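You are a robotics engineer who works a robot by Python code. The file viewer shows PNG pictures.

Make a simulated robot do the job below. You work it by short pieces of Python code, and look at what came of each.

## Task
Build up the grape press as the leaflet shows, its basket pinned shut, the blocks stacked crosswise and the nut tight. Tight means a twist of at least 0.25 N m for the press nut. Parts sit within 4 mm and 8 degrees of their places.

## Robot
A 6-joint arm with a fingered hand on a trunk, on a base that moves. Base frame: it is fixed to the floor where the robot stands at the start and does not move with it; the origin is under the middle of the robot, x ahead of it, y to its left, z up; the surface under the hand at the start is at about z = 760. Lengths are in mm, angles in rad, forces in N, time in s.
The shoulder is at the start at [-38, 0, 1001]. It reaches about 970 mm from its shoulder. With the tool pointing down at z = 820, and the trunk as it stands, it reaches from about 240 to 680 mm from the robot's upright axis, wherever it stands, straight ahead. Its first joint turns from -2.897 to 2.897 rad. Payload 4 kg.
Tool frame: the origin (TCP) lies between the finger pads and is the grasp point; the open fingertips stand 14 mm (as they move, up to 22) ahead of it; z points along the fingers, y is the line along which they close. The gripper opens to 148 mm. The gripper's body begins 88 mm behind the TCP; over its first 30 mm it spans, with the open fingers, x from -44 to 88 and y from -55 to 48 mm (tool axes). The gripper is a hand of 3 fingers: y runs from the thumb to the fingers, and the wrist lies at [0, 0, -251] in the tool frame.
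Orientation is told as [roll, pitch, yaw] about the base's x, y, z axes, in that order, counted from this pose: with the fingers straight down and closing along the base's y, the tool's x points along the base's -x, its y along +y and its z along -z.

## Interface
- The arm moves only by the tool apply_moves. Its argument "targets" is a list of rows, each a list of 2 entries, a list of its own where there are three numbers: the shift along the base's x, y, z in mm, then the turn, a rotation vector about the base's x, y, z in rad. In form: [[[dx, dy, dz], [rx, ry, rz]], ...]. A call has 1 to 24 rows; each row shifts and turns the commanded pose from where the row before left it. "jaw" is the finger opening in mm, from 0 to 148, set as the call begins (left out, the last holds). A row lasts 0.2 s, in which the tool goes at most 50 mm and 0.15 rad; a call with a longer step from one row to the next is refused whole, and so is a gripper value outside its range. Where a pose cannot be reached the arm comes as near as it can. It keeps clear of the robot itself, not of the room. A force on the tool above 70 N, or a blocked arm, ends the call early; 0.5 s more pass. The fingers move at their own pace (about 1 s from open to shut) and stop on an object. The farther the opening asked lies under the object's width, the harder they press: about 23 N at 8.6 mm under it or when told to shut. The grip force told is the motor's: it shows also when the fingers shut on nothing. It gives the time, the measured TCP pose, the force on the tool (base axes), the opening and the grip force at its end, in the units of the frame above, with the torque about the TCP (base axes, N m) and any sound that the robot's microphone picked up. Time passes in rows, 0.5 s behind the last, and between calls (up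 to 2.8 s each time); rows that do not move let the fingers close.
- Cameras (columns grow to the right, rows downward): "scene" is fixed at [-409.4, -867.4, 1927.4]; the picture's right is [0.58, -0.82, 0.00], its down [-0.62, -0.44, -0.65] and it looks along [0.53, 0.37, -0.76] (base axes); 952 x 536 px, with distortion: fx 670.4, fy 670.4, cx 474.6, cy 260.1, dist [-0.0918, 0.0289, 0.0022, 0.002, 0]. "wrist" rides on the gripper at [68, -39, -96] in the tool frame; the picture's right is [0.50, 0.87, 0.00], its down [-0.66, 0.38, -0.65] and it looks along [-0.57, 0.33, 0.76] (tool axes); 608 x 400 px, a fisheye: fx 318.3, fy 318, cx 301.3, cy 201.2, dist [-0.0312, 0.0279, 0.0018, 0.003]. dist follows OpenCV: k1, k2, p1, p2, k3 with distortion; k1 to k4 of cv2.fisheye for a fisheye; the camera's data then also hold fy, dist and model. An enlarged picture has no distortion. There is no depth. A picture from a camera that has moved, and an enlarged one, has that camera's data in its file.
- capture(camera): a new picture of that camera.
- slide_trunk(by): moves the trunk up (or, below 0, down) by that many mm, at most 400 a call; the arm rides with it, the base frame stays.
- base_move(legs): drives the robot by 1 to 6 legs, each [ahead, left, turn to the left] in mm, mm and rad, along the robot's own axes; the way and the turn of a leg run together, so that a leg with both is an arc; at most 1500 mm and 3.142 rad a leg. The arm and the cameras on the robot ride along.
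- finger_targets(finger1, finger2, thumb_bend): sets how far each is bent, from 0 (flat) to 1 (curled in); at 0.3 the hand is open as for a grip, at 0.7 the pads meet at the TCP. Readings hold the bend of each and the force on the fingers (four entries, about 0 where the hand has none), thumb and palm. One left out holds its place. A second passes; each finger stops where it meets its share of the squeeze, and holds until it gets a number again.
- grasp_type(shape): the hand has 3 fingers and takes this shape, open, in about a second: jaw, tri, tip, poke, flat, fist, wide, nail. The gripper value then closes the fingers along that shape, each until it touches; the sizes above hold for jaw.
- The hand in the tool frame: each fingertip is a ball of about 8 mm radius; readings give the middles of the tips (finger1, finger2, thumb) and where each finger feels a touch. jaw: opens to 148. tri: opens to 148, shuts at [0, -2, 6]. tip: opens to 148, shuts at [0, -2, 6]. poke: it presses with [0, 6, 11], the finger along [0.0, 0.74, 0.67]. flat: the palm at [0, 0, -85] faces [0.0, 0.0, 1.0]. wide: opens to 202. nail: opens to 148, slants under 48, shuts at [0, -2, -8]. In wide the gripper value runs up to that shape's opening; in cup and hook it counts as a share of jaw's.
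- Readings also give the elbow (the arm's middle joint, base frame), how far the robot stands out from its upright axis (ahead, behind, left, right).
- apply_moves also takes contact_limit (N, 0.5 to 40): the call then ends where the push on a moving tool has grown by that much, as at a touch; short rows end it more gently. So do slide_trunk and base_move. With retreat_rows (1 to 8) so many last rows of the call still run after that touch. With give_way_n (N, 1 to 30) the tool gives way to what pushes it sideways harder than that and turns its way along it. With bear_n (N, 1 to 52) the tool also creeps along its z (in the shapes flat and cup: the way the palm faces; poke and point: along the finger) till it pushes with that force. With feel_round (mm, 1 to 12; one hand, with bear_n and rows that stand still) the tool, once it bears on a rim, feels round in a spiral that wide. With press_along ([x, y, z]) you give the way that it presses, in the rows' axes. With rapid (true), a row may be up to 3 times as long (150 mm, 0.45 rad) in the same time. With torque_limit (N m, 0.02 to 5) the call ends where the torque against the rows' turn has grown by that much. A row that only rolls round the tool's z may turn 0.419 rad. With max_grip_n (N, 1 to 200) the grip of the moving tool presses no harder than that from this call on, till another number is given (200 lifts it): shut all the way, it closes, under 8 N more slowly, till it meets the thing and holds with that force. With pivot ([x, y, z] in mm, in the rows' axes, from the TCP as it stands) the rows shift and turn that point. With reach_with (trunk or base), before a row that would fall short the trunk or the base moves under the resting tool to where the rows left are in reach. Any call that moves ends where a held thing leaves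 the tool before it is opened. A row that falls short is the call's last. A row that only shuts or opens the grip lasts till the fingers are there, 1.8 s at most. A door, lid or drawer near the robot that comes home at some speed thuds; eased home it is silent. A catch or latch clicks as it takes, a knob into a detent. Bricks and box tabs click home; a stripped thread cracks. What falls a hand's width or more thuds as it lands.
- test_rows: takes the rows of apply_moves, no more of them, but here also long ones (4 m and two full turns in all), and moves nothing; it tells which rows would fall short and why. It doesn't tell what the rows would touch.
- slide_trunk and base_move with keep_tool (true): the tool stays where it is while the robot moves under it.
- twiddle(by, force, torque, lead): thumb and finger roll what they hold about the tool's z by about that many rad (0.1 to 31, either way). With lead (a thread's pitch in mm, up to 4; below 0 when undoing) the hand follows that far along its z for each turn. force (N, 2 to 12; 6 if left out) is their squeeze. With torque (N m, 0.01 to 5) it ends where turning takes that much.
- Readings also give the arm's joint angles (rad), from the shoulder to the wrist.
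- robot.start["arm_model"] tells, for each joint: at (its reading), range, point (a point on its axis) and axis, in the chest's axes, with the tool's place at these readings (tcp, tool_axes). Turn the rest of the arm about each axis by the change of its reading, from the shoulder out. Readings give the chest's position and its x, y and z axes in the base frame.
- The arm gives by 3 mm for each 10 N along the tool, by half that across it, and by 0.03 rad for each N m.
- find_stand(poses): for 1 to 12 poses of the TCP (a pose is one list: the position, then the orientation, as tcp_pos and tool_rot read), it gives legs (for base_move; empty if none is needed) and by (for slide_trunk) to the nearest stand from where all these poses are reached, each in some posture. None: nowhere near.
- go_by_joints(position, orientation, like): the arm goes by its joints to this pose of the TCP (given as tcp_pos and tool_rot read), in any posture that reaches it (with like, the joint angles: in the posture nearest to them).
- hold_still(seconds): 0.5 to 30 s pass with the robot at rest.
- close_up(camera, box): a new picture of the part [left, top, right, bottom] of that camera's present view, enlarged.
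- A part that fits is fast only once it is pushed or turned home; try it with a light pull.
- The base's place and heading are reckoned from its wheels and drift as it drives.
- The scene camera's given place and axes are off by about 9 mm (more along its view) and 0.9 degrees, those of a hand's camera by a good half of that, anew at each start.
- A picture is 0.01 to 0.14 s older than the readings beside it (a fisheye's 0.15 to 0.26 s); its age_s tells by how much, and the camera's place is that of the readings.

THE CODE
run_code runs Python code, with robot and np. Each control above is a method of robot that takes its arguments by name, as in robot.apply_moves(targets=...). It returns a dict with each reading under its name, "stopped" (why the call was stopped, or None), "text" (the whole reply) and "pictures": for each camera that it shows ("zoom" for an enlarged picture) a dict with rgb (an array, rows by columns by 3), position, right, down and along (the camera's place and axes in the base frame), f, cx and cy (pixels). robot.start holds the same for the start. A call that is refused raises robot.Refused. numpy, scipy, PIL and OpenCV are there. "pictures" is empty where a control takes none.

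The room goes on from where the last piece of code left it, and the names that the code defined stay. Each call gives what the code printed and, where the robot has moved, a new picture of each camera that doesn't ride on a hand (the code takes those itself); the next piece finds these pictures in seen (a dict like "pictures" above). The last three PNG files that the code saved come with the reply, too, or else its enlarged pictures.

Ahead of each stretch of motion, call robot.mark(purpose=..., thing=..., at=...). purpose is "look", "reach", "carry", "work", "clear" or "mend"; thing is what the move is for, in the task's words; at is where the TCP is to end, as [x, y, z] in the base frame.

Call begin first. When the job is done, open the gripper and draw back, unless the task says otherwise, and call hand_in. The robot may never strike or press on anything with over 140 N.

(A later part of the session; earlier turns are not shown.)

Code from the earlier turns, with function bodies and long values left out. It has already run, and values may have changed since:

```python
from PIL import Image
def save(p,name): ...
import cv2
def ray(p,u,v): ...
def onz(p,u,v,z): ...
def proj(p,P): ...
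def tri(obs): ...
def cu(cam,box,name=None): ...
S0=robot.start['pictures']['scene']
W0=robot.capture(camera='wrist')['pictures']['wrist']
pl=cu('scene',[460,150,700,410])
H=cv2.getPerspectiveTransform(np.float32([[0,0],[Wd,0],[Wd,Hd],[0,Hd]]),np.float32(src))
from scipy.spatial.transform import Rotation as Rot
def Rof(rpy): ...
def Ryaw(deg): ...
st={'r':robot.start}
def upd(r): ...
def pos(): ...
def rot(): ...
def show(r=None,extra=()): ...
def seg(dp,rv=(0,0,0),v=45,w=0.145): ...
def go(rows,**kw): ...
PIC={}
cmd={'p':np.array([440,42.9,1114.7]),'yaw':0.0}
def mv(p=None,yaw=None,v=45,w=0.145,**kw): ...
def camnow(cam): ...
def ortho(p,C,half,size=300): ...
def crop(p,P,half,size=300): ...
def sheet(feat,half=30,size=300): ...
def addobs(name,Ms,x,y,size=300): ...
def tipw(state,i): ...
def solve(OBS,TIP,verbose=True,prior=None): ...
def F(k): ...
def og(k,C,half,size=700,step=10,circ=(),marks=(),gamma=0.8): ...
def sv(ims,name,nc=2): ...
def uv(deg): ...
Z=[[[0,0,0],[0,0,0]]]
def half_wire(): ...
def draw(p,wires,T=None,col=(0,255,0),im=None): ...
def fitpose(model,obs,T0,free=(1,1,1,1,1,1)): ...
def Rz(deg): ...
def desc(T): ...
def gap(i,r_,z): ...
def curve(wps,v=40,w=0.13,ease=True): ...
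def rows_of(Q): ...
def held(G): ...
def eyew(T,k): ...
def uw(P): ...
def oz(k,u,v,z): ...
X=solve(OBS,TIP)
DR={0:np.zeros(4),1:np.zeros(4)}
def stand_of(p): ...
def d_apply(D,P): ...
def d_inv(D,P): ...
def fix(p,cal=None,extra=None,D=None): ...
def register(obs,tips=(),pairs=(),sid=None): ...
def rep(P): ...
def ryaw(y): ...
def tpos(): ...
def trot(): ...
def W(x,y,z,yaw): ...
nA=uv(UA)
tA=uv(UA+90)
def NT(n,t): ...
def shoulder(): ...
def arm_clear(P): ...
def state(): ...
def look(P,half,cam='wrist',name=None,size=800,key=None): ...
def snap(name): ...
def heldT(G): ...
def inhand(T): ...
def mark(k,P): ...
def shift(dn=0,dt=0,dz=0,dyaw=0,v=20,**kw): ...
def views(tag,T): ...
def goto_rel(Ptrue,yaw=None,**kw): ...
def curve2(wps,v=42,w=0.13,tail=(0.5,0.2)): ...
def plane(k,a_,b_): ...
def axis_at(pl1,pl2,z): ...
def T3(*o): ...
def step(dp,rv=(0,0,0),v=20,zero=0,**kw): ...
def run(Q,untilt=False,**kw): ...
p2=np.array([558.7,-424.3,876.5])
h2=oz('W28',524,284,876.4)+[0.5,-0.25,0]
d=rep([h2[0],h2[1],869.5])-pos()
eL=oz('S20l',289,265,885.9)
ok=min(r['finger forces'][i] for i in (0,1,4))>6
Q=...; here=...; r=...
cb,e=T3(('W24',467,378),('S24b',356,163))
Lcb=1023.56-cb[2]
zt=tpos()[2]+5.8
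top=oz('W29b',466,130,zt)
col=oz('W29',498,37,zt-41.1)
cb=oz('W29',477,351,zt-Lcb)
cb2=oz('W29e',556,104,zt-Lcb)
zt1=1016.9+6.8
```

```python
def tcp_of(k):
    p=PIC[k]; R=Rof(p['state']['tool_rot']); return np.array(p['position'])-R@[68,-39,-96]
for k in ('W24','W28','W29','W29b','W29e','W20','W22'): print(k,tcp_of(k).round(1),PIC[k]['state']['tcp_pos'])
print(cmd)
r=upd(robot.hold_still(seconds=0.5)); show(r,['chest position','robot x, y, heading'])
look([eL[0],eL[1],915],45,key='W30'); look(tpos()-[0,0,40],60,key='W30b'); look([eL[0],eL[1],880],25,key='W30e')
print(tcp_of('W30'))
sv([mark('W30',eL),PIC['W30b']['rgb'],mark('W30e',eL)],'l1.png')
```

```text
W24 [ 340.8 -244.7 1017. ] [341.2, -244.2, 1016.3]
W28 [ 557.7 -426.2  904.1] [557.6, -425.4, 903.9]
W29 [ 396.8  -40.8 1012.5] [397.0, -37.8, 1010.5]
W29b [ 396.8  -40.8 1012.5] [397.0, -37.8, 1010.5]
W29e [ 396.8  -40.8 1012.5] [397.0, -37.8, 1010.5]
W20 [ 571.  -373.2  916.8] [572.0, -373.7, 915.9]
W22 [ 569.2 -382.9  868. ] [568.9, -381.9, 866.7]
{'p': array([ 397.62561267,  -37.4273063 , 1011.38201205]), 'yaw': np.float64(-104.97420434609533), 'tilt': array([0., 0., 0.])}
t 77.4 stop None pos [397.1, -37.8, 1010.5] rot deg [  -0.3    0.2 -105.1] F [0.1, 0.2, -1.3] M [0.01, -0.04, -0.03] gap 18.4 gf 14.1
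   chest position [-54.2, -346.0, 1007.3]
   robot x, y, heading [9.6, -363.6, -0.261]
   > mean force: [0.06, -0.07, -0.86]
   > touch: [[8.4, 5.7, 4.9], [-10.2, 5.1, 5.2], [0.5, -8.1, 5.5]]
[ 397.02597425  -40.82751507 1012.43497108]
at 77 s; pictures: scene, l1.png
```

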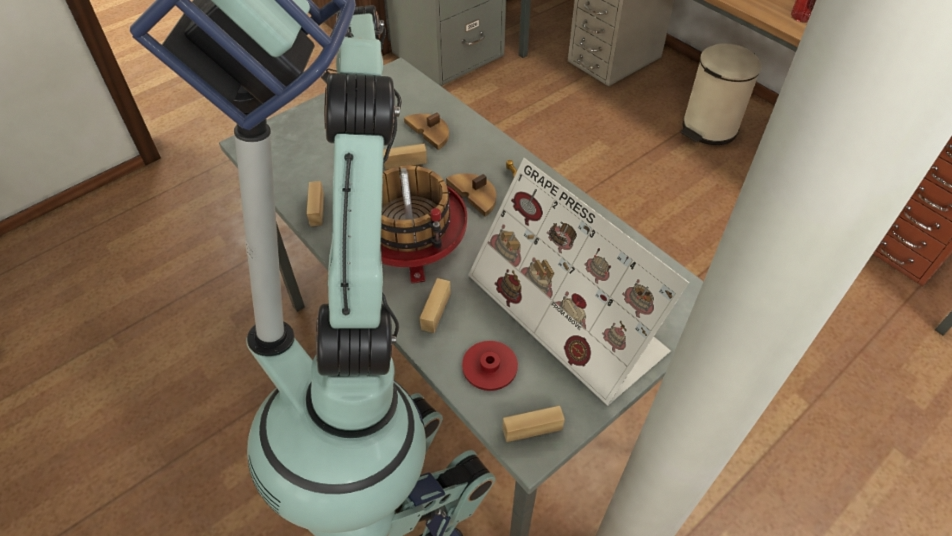

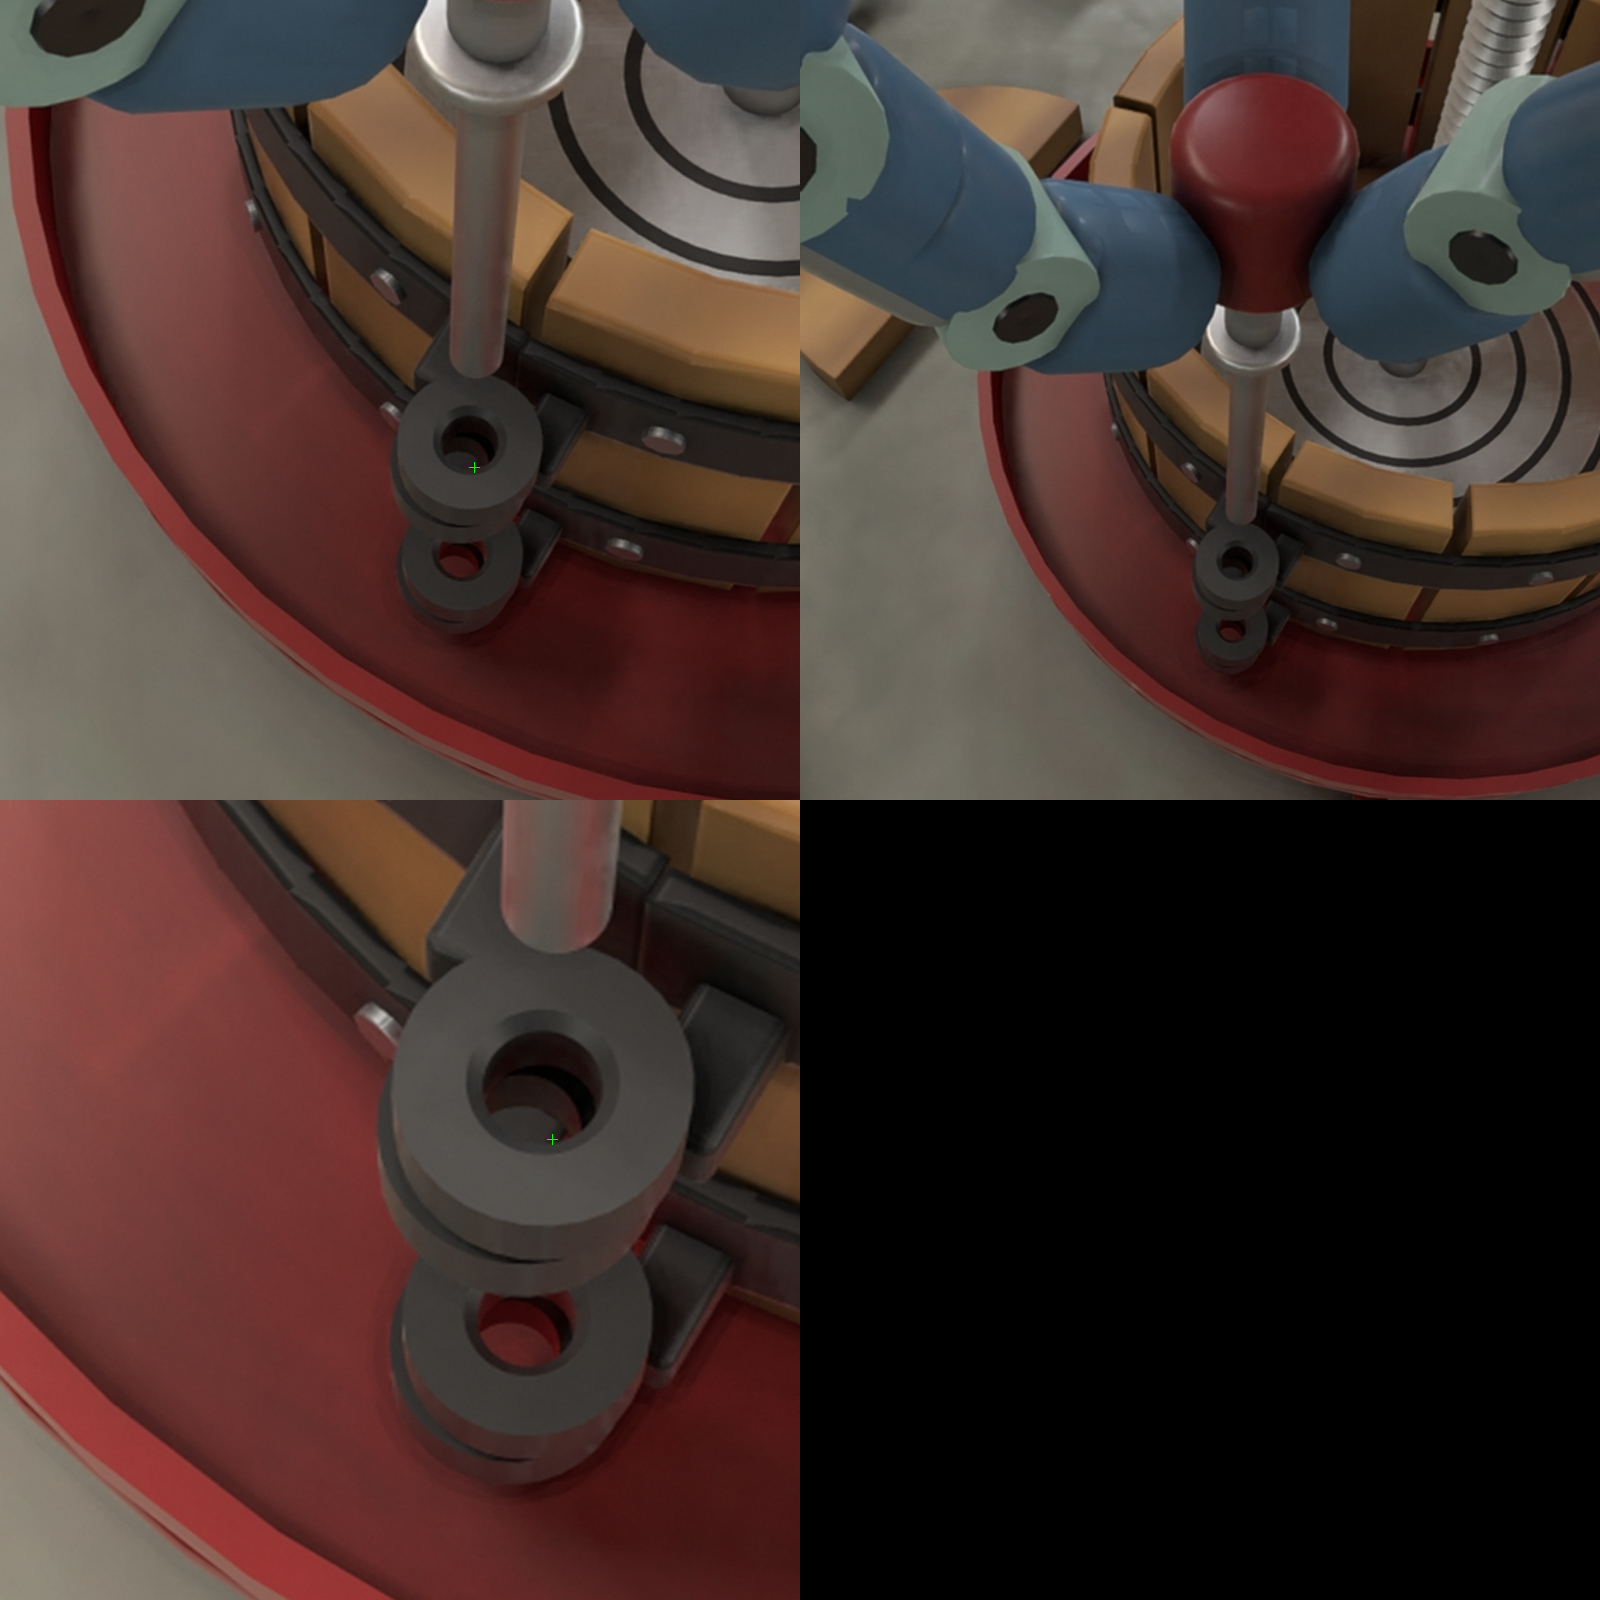

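```python
Rw0=Rof(W0['state']['tool_rot']); Rc0=np.array([W0['right'],W0['down'],W0['along']]); CT=Rc0@Rw0; ct=Rw0.T@(W0['position']-np.array(W0['state']['tcp_pos'])); print(CT,ct)
for k in ('W1','W2','W3','W6','W9','W10f','W11f','W12f','W15f','W16f','W18f','W20f','W22','W24','W25','W28','W29','W30'):
    p=PIC[k]; Rc=p['Rc'] if 'Rc' in p else np.array([p['right'],p['down'],p['along']])
    Rt=Rc.T@CT; Rr=Rof(p['state']['tool_rot'])
    print(k,np.degrees(Rot.from_matrix(Rt@Rr.T).as_rotvec()).round(2),(p['position']-Rr@ct-p['state']['tcp_pos']).round(1))
```

```text
[[ 0.50026605  0.86580017  0.        ]
 [-0.65562147  0.37885581 -0.6532    ]
 [-0.56557352  0.32676574  0.7572    ]] [ 66.56166671 -38.36658084 -97.4       ]
W1 [-0.   -0.08 -0.06] [-1.   0.8  0.3]
W2 [-0.09  0.13 -0.08] [1.8 2.1 0.1]
W3 [-0.08  0.03 -0.05] [ 1.9  0.6 -0.7]
W6 [-0.09 -0.07 -0.05] [-0.7  0.9 -0.4]
W9 [0.01 0.01 0.03] [ 2.2  2.9 -1.2]
W10f [-0.22  0.09 -0.04] [ 1.   2.3 -2.1]
W11f [-0.24 -0.05 -0.04] [-0.3  1.3 -2.2]
W12f [-0.07 -0.02  0.04] [-1.1  0.5 -1.1]
W15f [-0.   0.1 -0.1] [ 0.9  2.3 -0.8]
W16f [-0.15  0.07  0.08] [-0.5  1.9 -1.7]
W18f [ 0.06 -0.02 -0.04] [ 1.6 -0.4 -0.4]
W20f [-0.11 -0.06 -0.03] [-1.5  2.  -0.5]
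W22 [-0.11  0.07 -0.02] [-0.2  0.5 -0.1]
W24 [-0.05 -0.02 -0.06] [-0.7  1.1 -0.7]
W25 [-0.16  0.   -0.03] [ 0.8  1.7 -0.9]
W28 [-0.18  0.09 -0.08] [-0.2  0.8 -1.2]
W29 [-0.03 -0.05 -0.06] [-0.4 -1.5  0.6]
W30 [-0.03  0.   -0.05] [-0.3 -1.5  0.5]
at 77 s; pictures: none, as the robot has not moved
```

```python
def hand_of(k):
    p=PIC[k]; Rc=p['Rc'] if 'Rc' in p else np.array([p['right'],p['down'],p['along']]); Rt=Rc.T@CT
    D=DR[stand_of(p)]; return Rz(D[3])@Rt,d_apply(D,np.array(p['position'])-Rt@[68,-39,-96])
Rt,Pt=hand_of('W29'); print(Pt)
zt=Pt[2]+6.3
top=oz('W29b',466,130,zt); col=oz('W29',498,37,zt-41.1); cb=(oz('W29',477,351,zt-Lcb)+oz('W29e',556,104,zt-Lcb))/2
E=oz('W29e',543,282,887); print(top,col,cb,E, 'tip centroid',Pt+Rt@np.mean(st['r']['fingertips'],0))
d=E[:2]+0.5*nA-cb[:2]; print(d)
robot.mark(purpose='work',thing='second pin',at=[*(cmd['p']+[0,0,-91]).round(1)])
r=step([d[0],d[1],-17],v=7,zero=1); show(r)
look([eL[0],eL[1],890],25,key='W31'); save(PIC['W31'],'l1.png')
```

```text
[ 400.6456875   -37.54837348 1013.21003025]
[ 402.87156268  -38.14913155 1019.51003025] [402.89730222 -38.25092176 978.41003025] [403.10855021 -39.01820626 910.91150431] [402.85772823 -37.1099058  887.        ] tip centroid [ 400.99242156  -38.69836964 1007.80360103]
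[0.23099325 1.77468128]
t 78.4 stop None pos [397.0, -35.4, 994.3] rot deg [  -0.3    0.2 -105.1] F [-0.5, -1.0, -1.2] M [-0.01, 0.0, -0.03] gap 18.4 gf 14.3
   > touch: [[8.6, 6.3, 5.4], [-9.5, 6.5, 4.9], [-0.3, -8.1, 5.0]]
   > joints allow a turn about the tool's z of: [1.92, -4.014]
at 78 s; pictures: scene, l1.png
```

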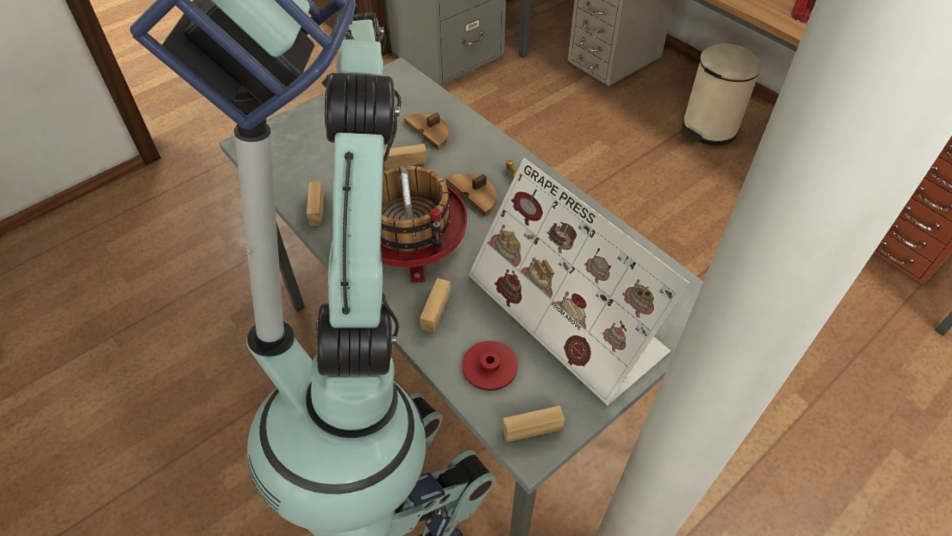

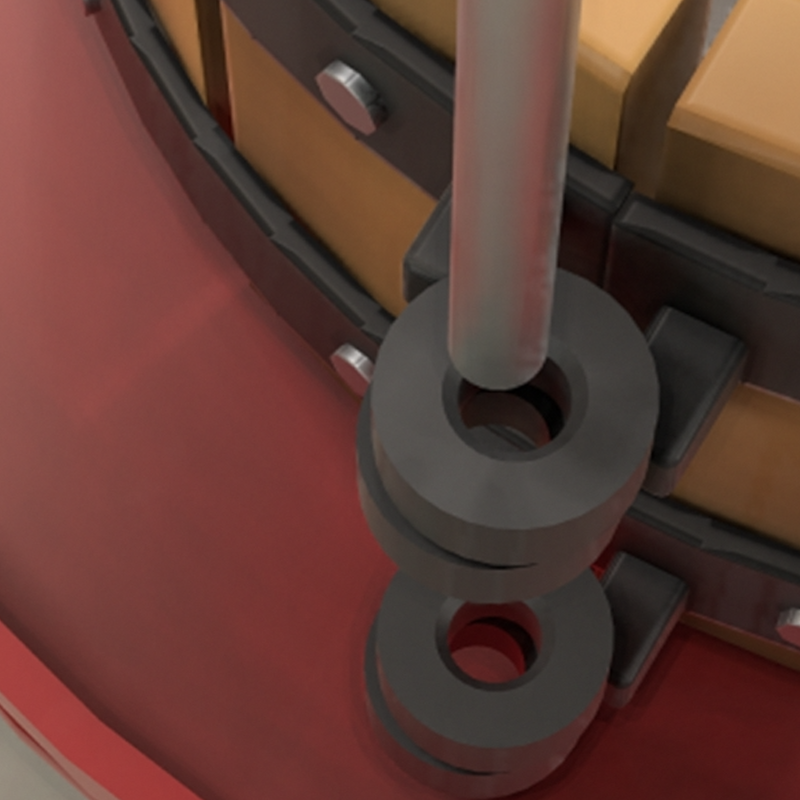

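```python
rr=PIC['W31']['right']*[1,1,0]; rr/=np.linalg.norm(rr)
rows=seg(0.8*rr+[0,0,-2],v=5)+seg([0,0,-73],v=5)
c0=cmd['p'].copy(); p0=pos()
r=go(rows,contact_limit=7); show(r,['fingertips']); print(tpos())
cmd['p']=c0+0.8*rr+[0,0,(pos()-p0)[2] if r['stopped'] else -75]
look([eL[0],eL[1],875],45,key='W32'); save(PIC['W32'],'l1.png')
```

```text
t 82.0 stop None pos [397.7, -37.1, 922.0] rot deg [  -0.3    0.3 -105.1] F [-0.3, 0.4, 5.1] M [-0.03, -0.02, 0.0] gap 18.4 gf 13.9
   fingertips [[12.6, 7.5, 5.4], [-15.2, 8.6, 5.1], [-0.5, -14.1, 5.7]]
   > touch: [[9.5, 5.6, 5.1], [-10.4, 5.8, 4.8], [0.1, -8.9, 4.3]]
   > joints allow a turn about the tool's z of: [1.92, -4.014]
[401.5366341  -33.76077954 922.61798795]
at 82 s; pictures: scene, l1.png
```

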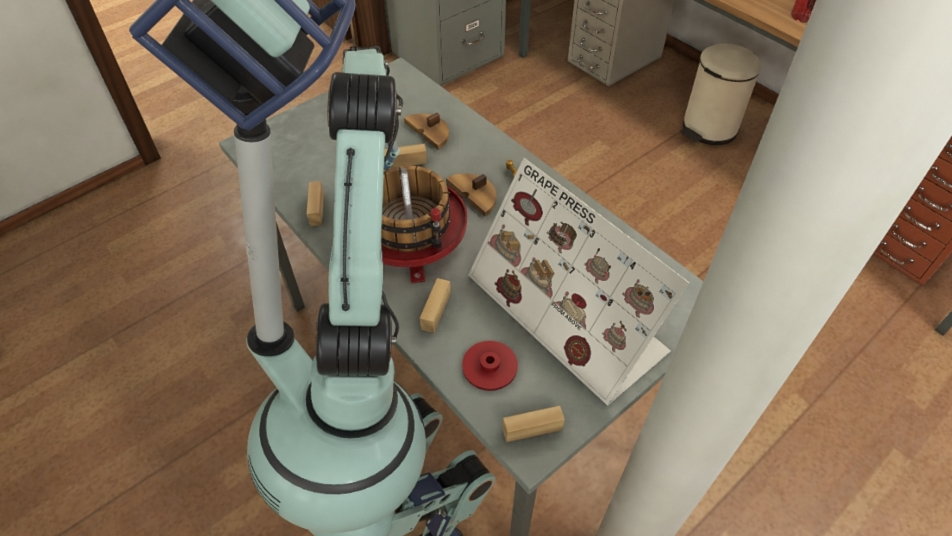

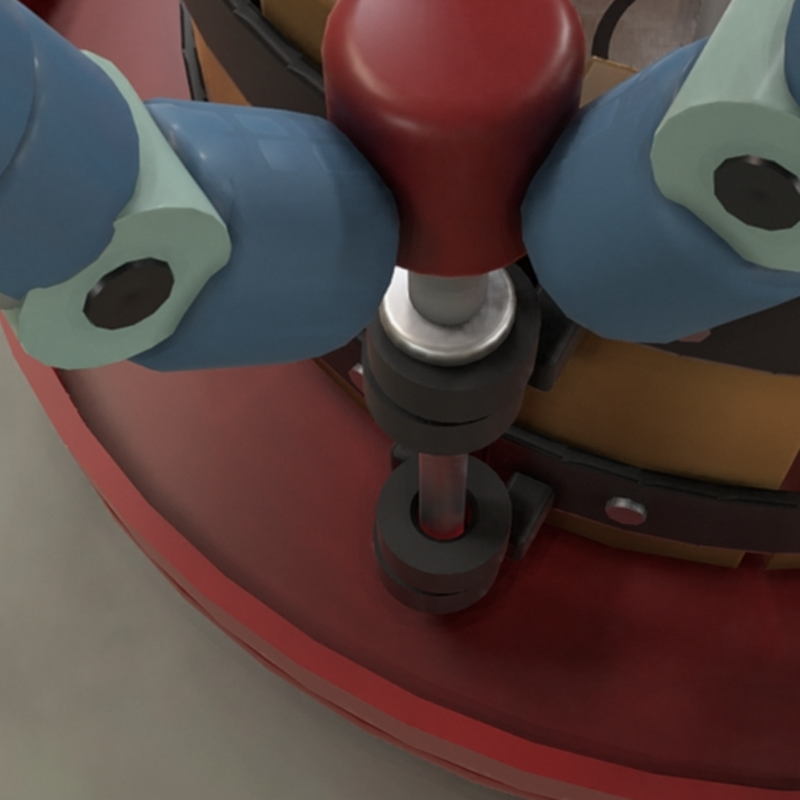

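```python
def tool_ray(k,u,v):
    Rt,Pt=hand_of(k); o,d=ray(F(k),u,v); return Rt.T@(o-Pt),Rt.T@d
def joint(k,which,u,v,hw=9.5):
    o,d=tool_ray(k,u,v); az={'t':-90,'1':30}[which]; e=np.r_[uv(az),0]; n=np.r_[uv(az+(90 if which=='t' else -90)),0]
    s=(hw-o@n)/(d@n); P=o+s*d; return round(P@e,1),round(P[2],1)
for k,pts_ in {'W0':[(47,195),(73,118),(511,194),(490,113)],'W3':[(70,193),(163,156),(474,194),(404,139)],'W12f':[(85,194),(177,161),(462,195),(391,143)],'W15f':[(116,202),(209,175),(392,217),(327,177)]}.items():
    print(k,PIC[k]['state']['fingertips'][2],[joint(k,w,*p_) for w,p_ in zip('tt11',pts_)])
sv([og('W1mid',[660,70,772],100),og('Sbd1',[660,70,772],100),og('W15f',[560,-190,772],100),og('Sbd2',[560,-190,772],100)],'l1.png')
sv([PIC['Sbd1']['rgb'],PIC['Sbd2']['rgb']],'l2.png')
```

```text
W0 [0.3, -82.3, 5.2] [(np.float64(65.6), np.float64(-46.0)), (np.float64(76.9), np.float64(-15.8)), (np.float64(66.8), np.float64(-46.3)), (np.float64(77.7), np.float64(-15.7))]
W3 [-0.1, -38.0, 6.5] [(np.float64(60.8), np.float64(-42.4)), (np.float64(44.2), np.float64(-14.8)), (np.float64(59.2), np.float64(-41.8)), (np.float64(50.3), np.float64(-10.4))]
W12f [0.1, -30.7, 6.3] [(np.float64(57.3), np.float64(-40.7)), (np.float64(39.6), np.float64(-14.3)), (np.float64(56.6), np.float64(-40.6)), (np.float64(46.2), np.float64(-9.6))]
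W15f [-0.1, -18.3, 4.6] [(np.float64(49.0), np.float64(-38.8)), (np.float64(28.7), np.float64(-14.3)), (np.float64(39.2), np.float64(-38.4)), (np.float64(24.0), np.float64(-12.4))]
at 82 s; pictures: l1.png, l2.png
```

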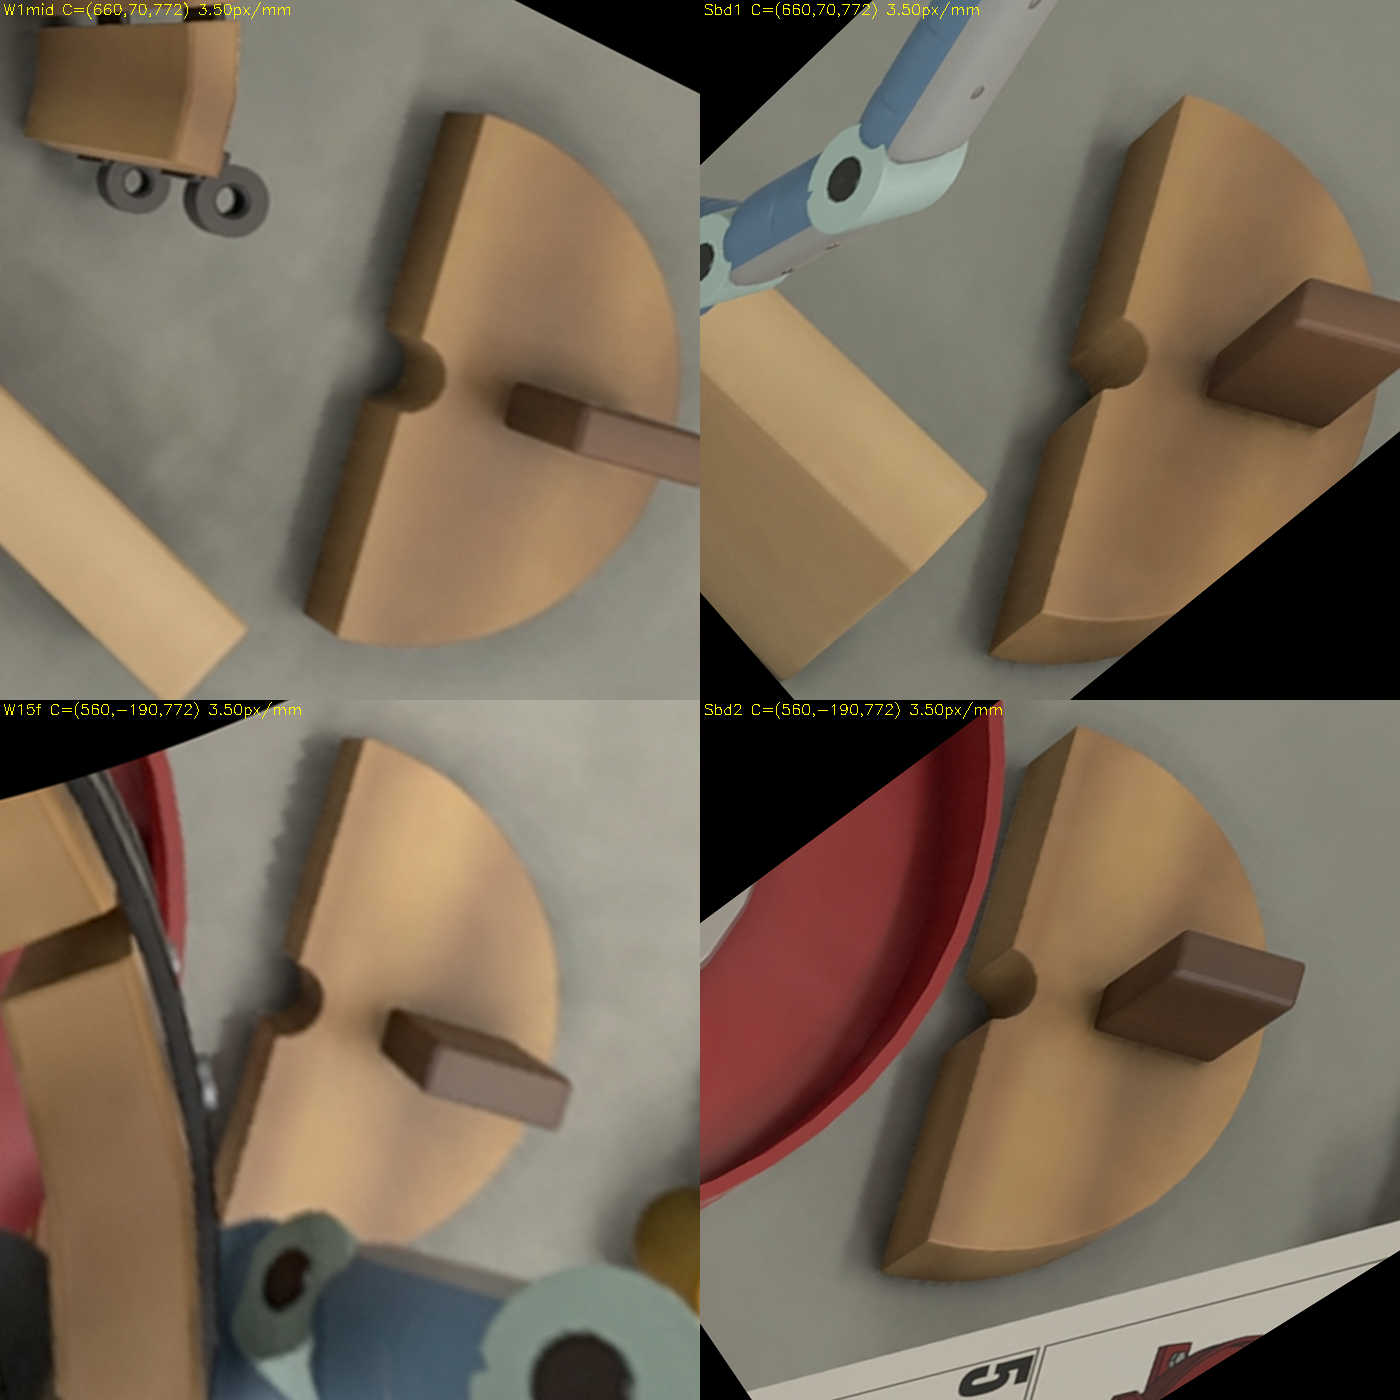

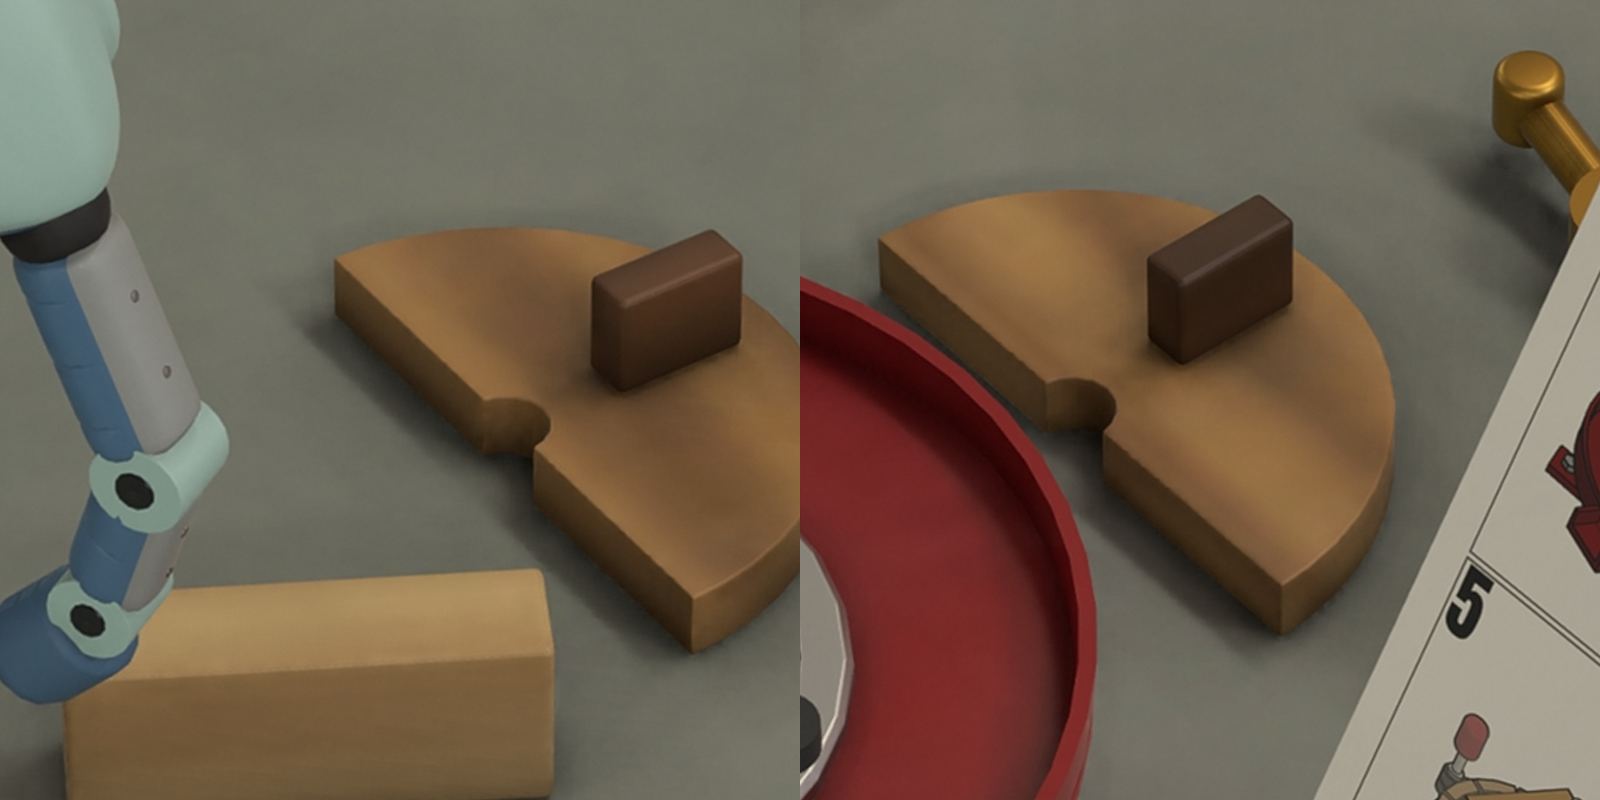

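```python
def leafview(x0,y0,x1,y1,scale=3,ys=1.0):
    c=cv2.perspectiveTransform(np.float32([[[x0,y0],[x1,y0],[x1,y1],[x0,y1]]]),H)[0]
    # corners in the first enlarged picture -> scene pixels
    uvs=[]
    for u_,v_ in c:
        o,d=ray(pl,u_,v_); uvs.append(proj(S0,o+1000*d)[0])
    uvs=np.array(uvs); p=cu('scene',[int(uvs[:,0].min()),int(uvs[:,1].min()),int(uvs[:,0].max())+1,int(uvs[:,1].max())+1])
    s=p['f']/pl['f']; A=np.array([[s,0,p['cx']-s*pl['cx']],[0,s,p['cy']-s*pl['cy']],[0,0,1]])
    M=np.array([[1/scale,0,x0],[0,1/(scale*ys),y0],[0,0,1]])
    im=cv2.warpPerspective(p['rgb'],A@H@M,(int((x1-x0)*scale),int((y1-y0)*scale*ys)),flags=cv2.INTER_CUBIC|cv2.WARP_INVERSE_MAP)
    return np.clip(255*(im/200.)**0.8,0,255).astype(np.uint8)
ys=262/284
Image.fromarray(leafview(1170,1020,1490,1370,3.5,ys)).save('l1.png')
Image.fromarray(np.hstack([leafview(35,640,465,960,2,ys),leafview(465,640,895,960,2,ys)])).save('l2.png')
Image.fromarray(np.hstack([leafview(895,680,1325,1000,2,ys),leafview(250,980,680,1300,2,ys)])).save('l3.png')
```

```text
at 82 s; pictures: l1.png, l2.png, l3.png
```

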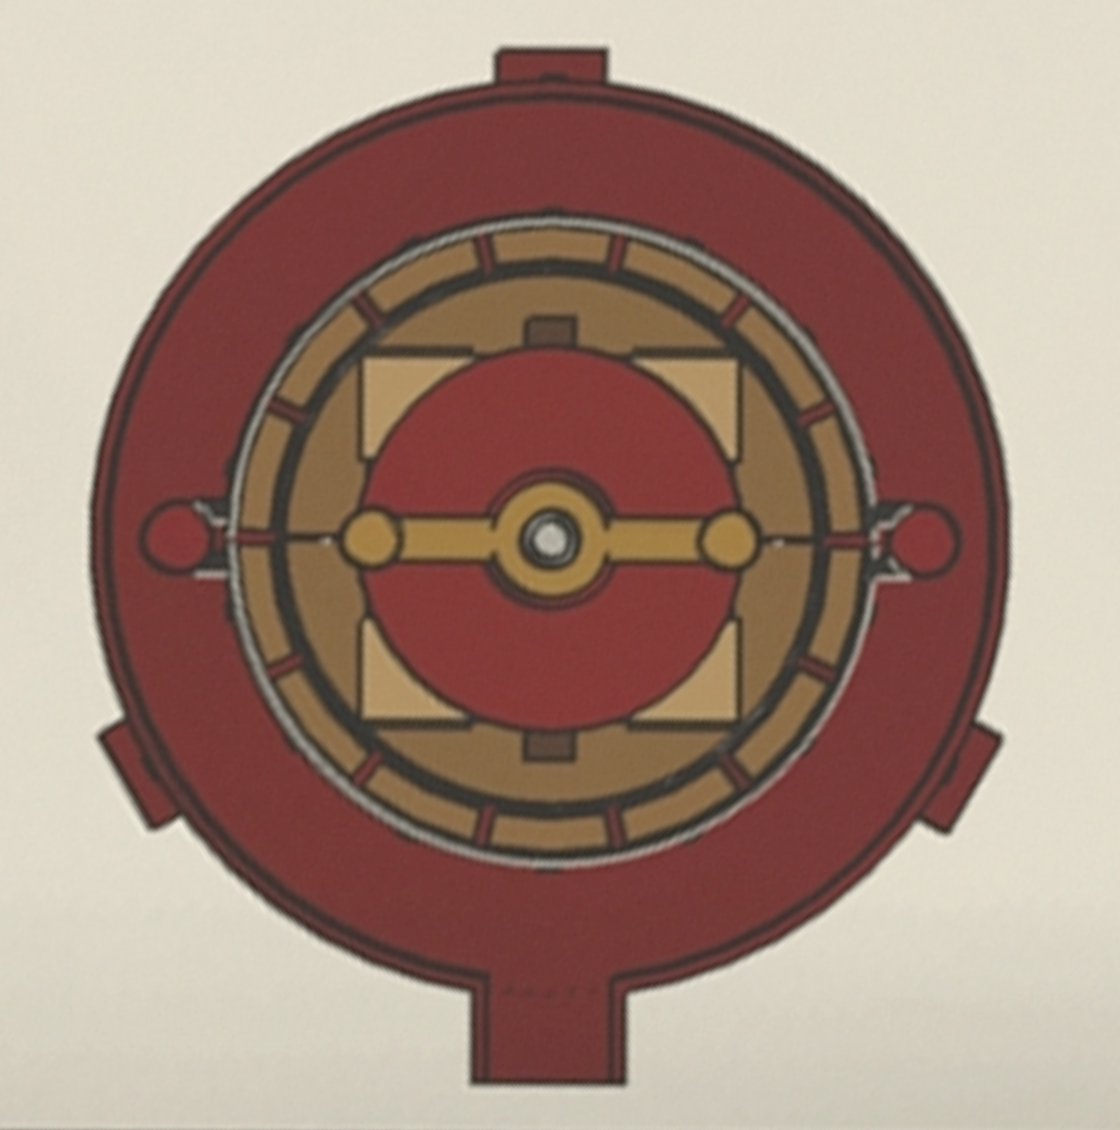

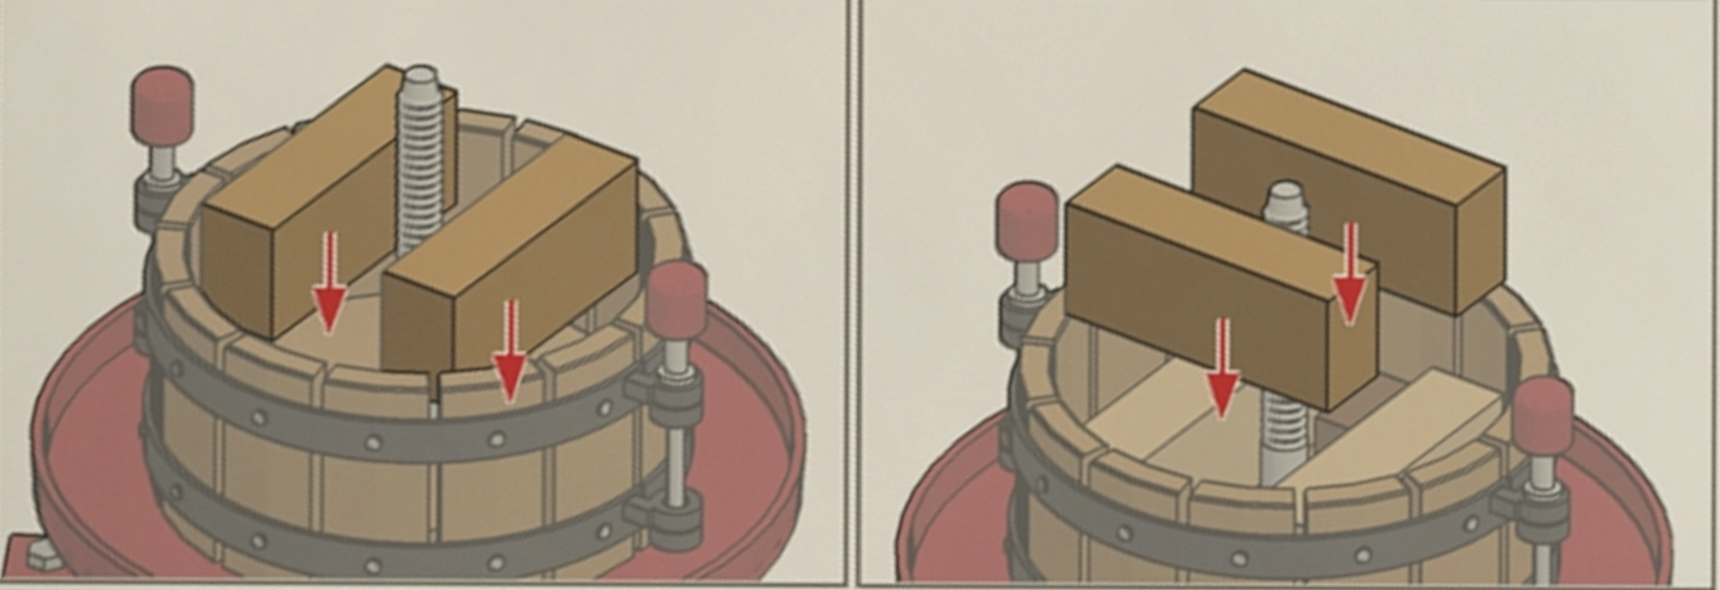

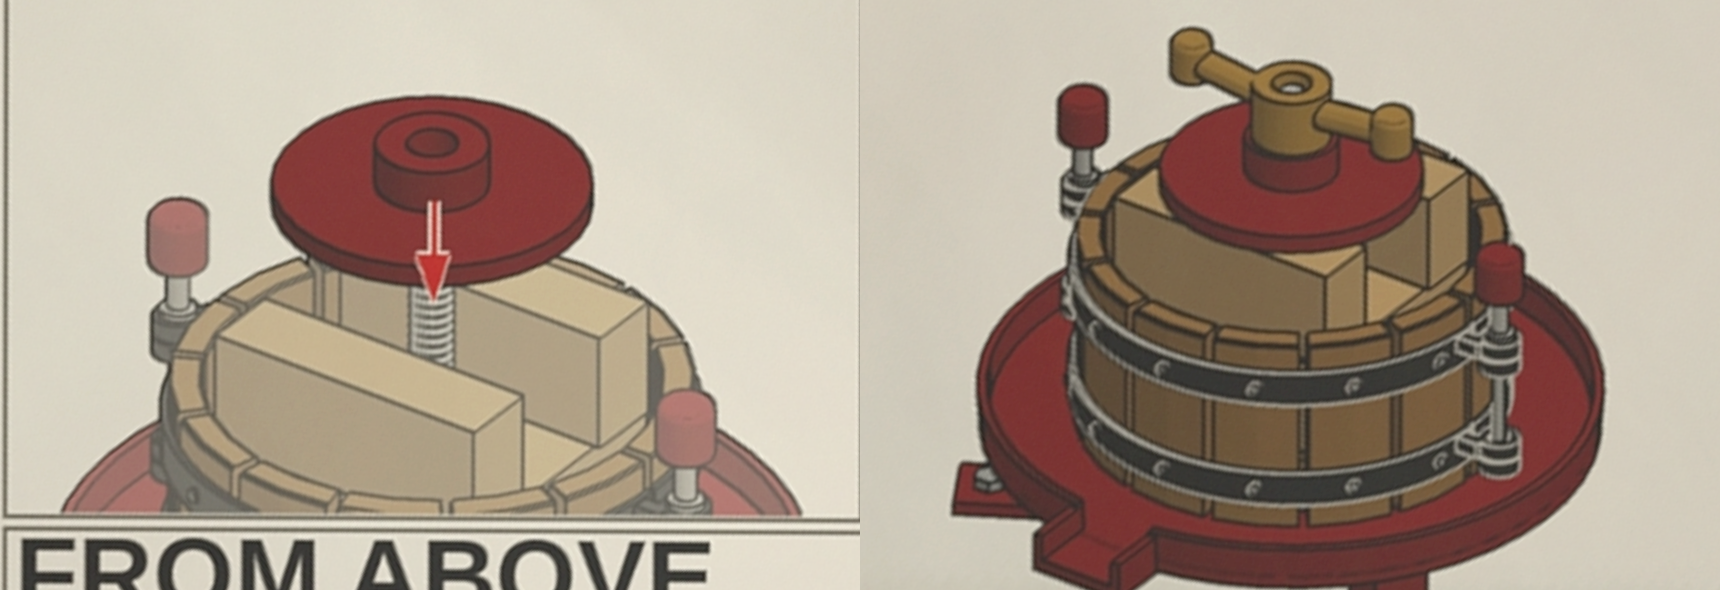

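```python
def box_wire(x0,x1,y0,y1,z0,z1):
    r_=lambda z:[[x0,y0,z],[x1,y0,z],[x1,y1,z],[x0,y1,z],[x0,y0,z]]
    return [np.array(r_(z0)),np.array(r_(z1))]+[np.array([[x,y,z0],[x,y,z1]]) for x in (x0,x1) for y in (y0,y1)]
def circ(r_,z,c=(0,0),a0=0,a1=360,n=37): return np.array([[c[0]+r_*np.cos(t),c[1]+r_*np.sin(t),z] for t in np.radians(np.linspace(a0,a1,n))])
BW=box_wire(29,63,-7,7,16,42)
for z in (0,16): BW.append(np.vstack([circ(77,z,a0=-89.6,a1=89.6),circ(10,z,a0=87,a1=-87,n=12),circ(77,z,a0=-89.6,a1=89.6)[:1]]))
KW=box_wire(-54.3,54.3,-14.5,14.5,0,44)
Tb2=fitpose(None,[([0.5,77,16],'Sbd2',79,238),([0.5,-77,16],'Sbd2',481,585),([0.5,-77,0],'Sbd2',481,635),([0.5,77,0],'Sbd2',81,289),([29,-7,16],'Sbd2',382,364),([63,-7,16],'Sbd2',493,304),([29,7,16],'Sbd2',348,337)],(Rz(-15),np.array([540,-185,760.])),(0,0,1,1,1,0)); desc(Tb2)
Tb1=fitpose(None,[([0.5,77,16],'Sbd1',335,260),([0.5,-77,16],'Sbd1',692,598),([0.5,-77,0],'Sbd1',691,653),([0.5,77,0],'Sbd1',335,316),([29,-7,16],'Sbd1',621,392),([63,-7,16],'Sbd1',741,343),([29,7,16],'Sbd1',592,367)],(Rz(-15),np.array([677,63,760.])),(0,0,1,1,1,0)); desc(Tb1)
sv([draw(PIC['Sbd2'],BW,Tb2),draw(PIC['Sbd1'],BW,Tb1),draw(PIC['W1mid'],BW,Tb1,im=draw(PIC['W1mid'],BW,Tb2)),draw(PIC['W15b'],BW,Tb2)],'l1.png')
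sv([og('W15f',[665,-250,787],80),og('W1nut',[665,-250,787],80)],'l2.png')
sv([PIC[k]['rgb'] for k in ('Sb1','Sb3')],'l3.png')
for T in (Tb1,Tb2): print(T[1][:2]@nA,T[1][:2]@tA)
```

```text
resid [1.  0.4 0.3 1.5 1.4 0.6 0.1]
  at [ 542.6 -172.8  760. ] ZYX deg [-16.27   0.     0.  ]
resid [1.1 0.5 0.4 1.9 1.5 1.3 0.3]
  at [673.7  66.2 760. ] ZYX deg [-15.49   0.     0.  ]
631.4866202135557 243.86423738676984
569.0113935337042 -21.500430150193022
at 82 s; pictures: l1.png, l2.png, l3.png
```

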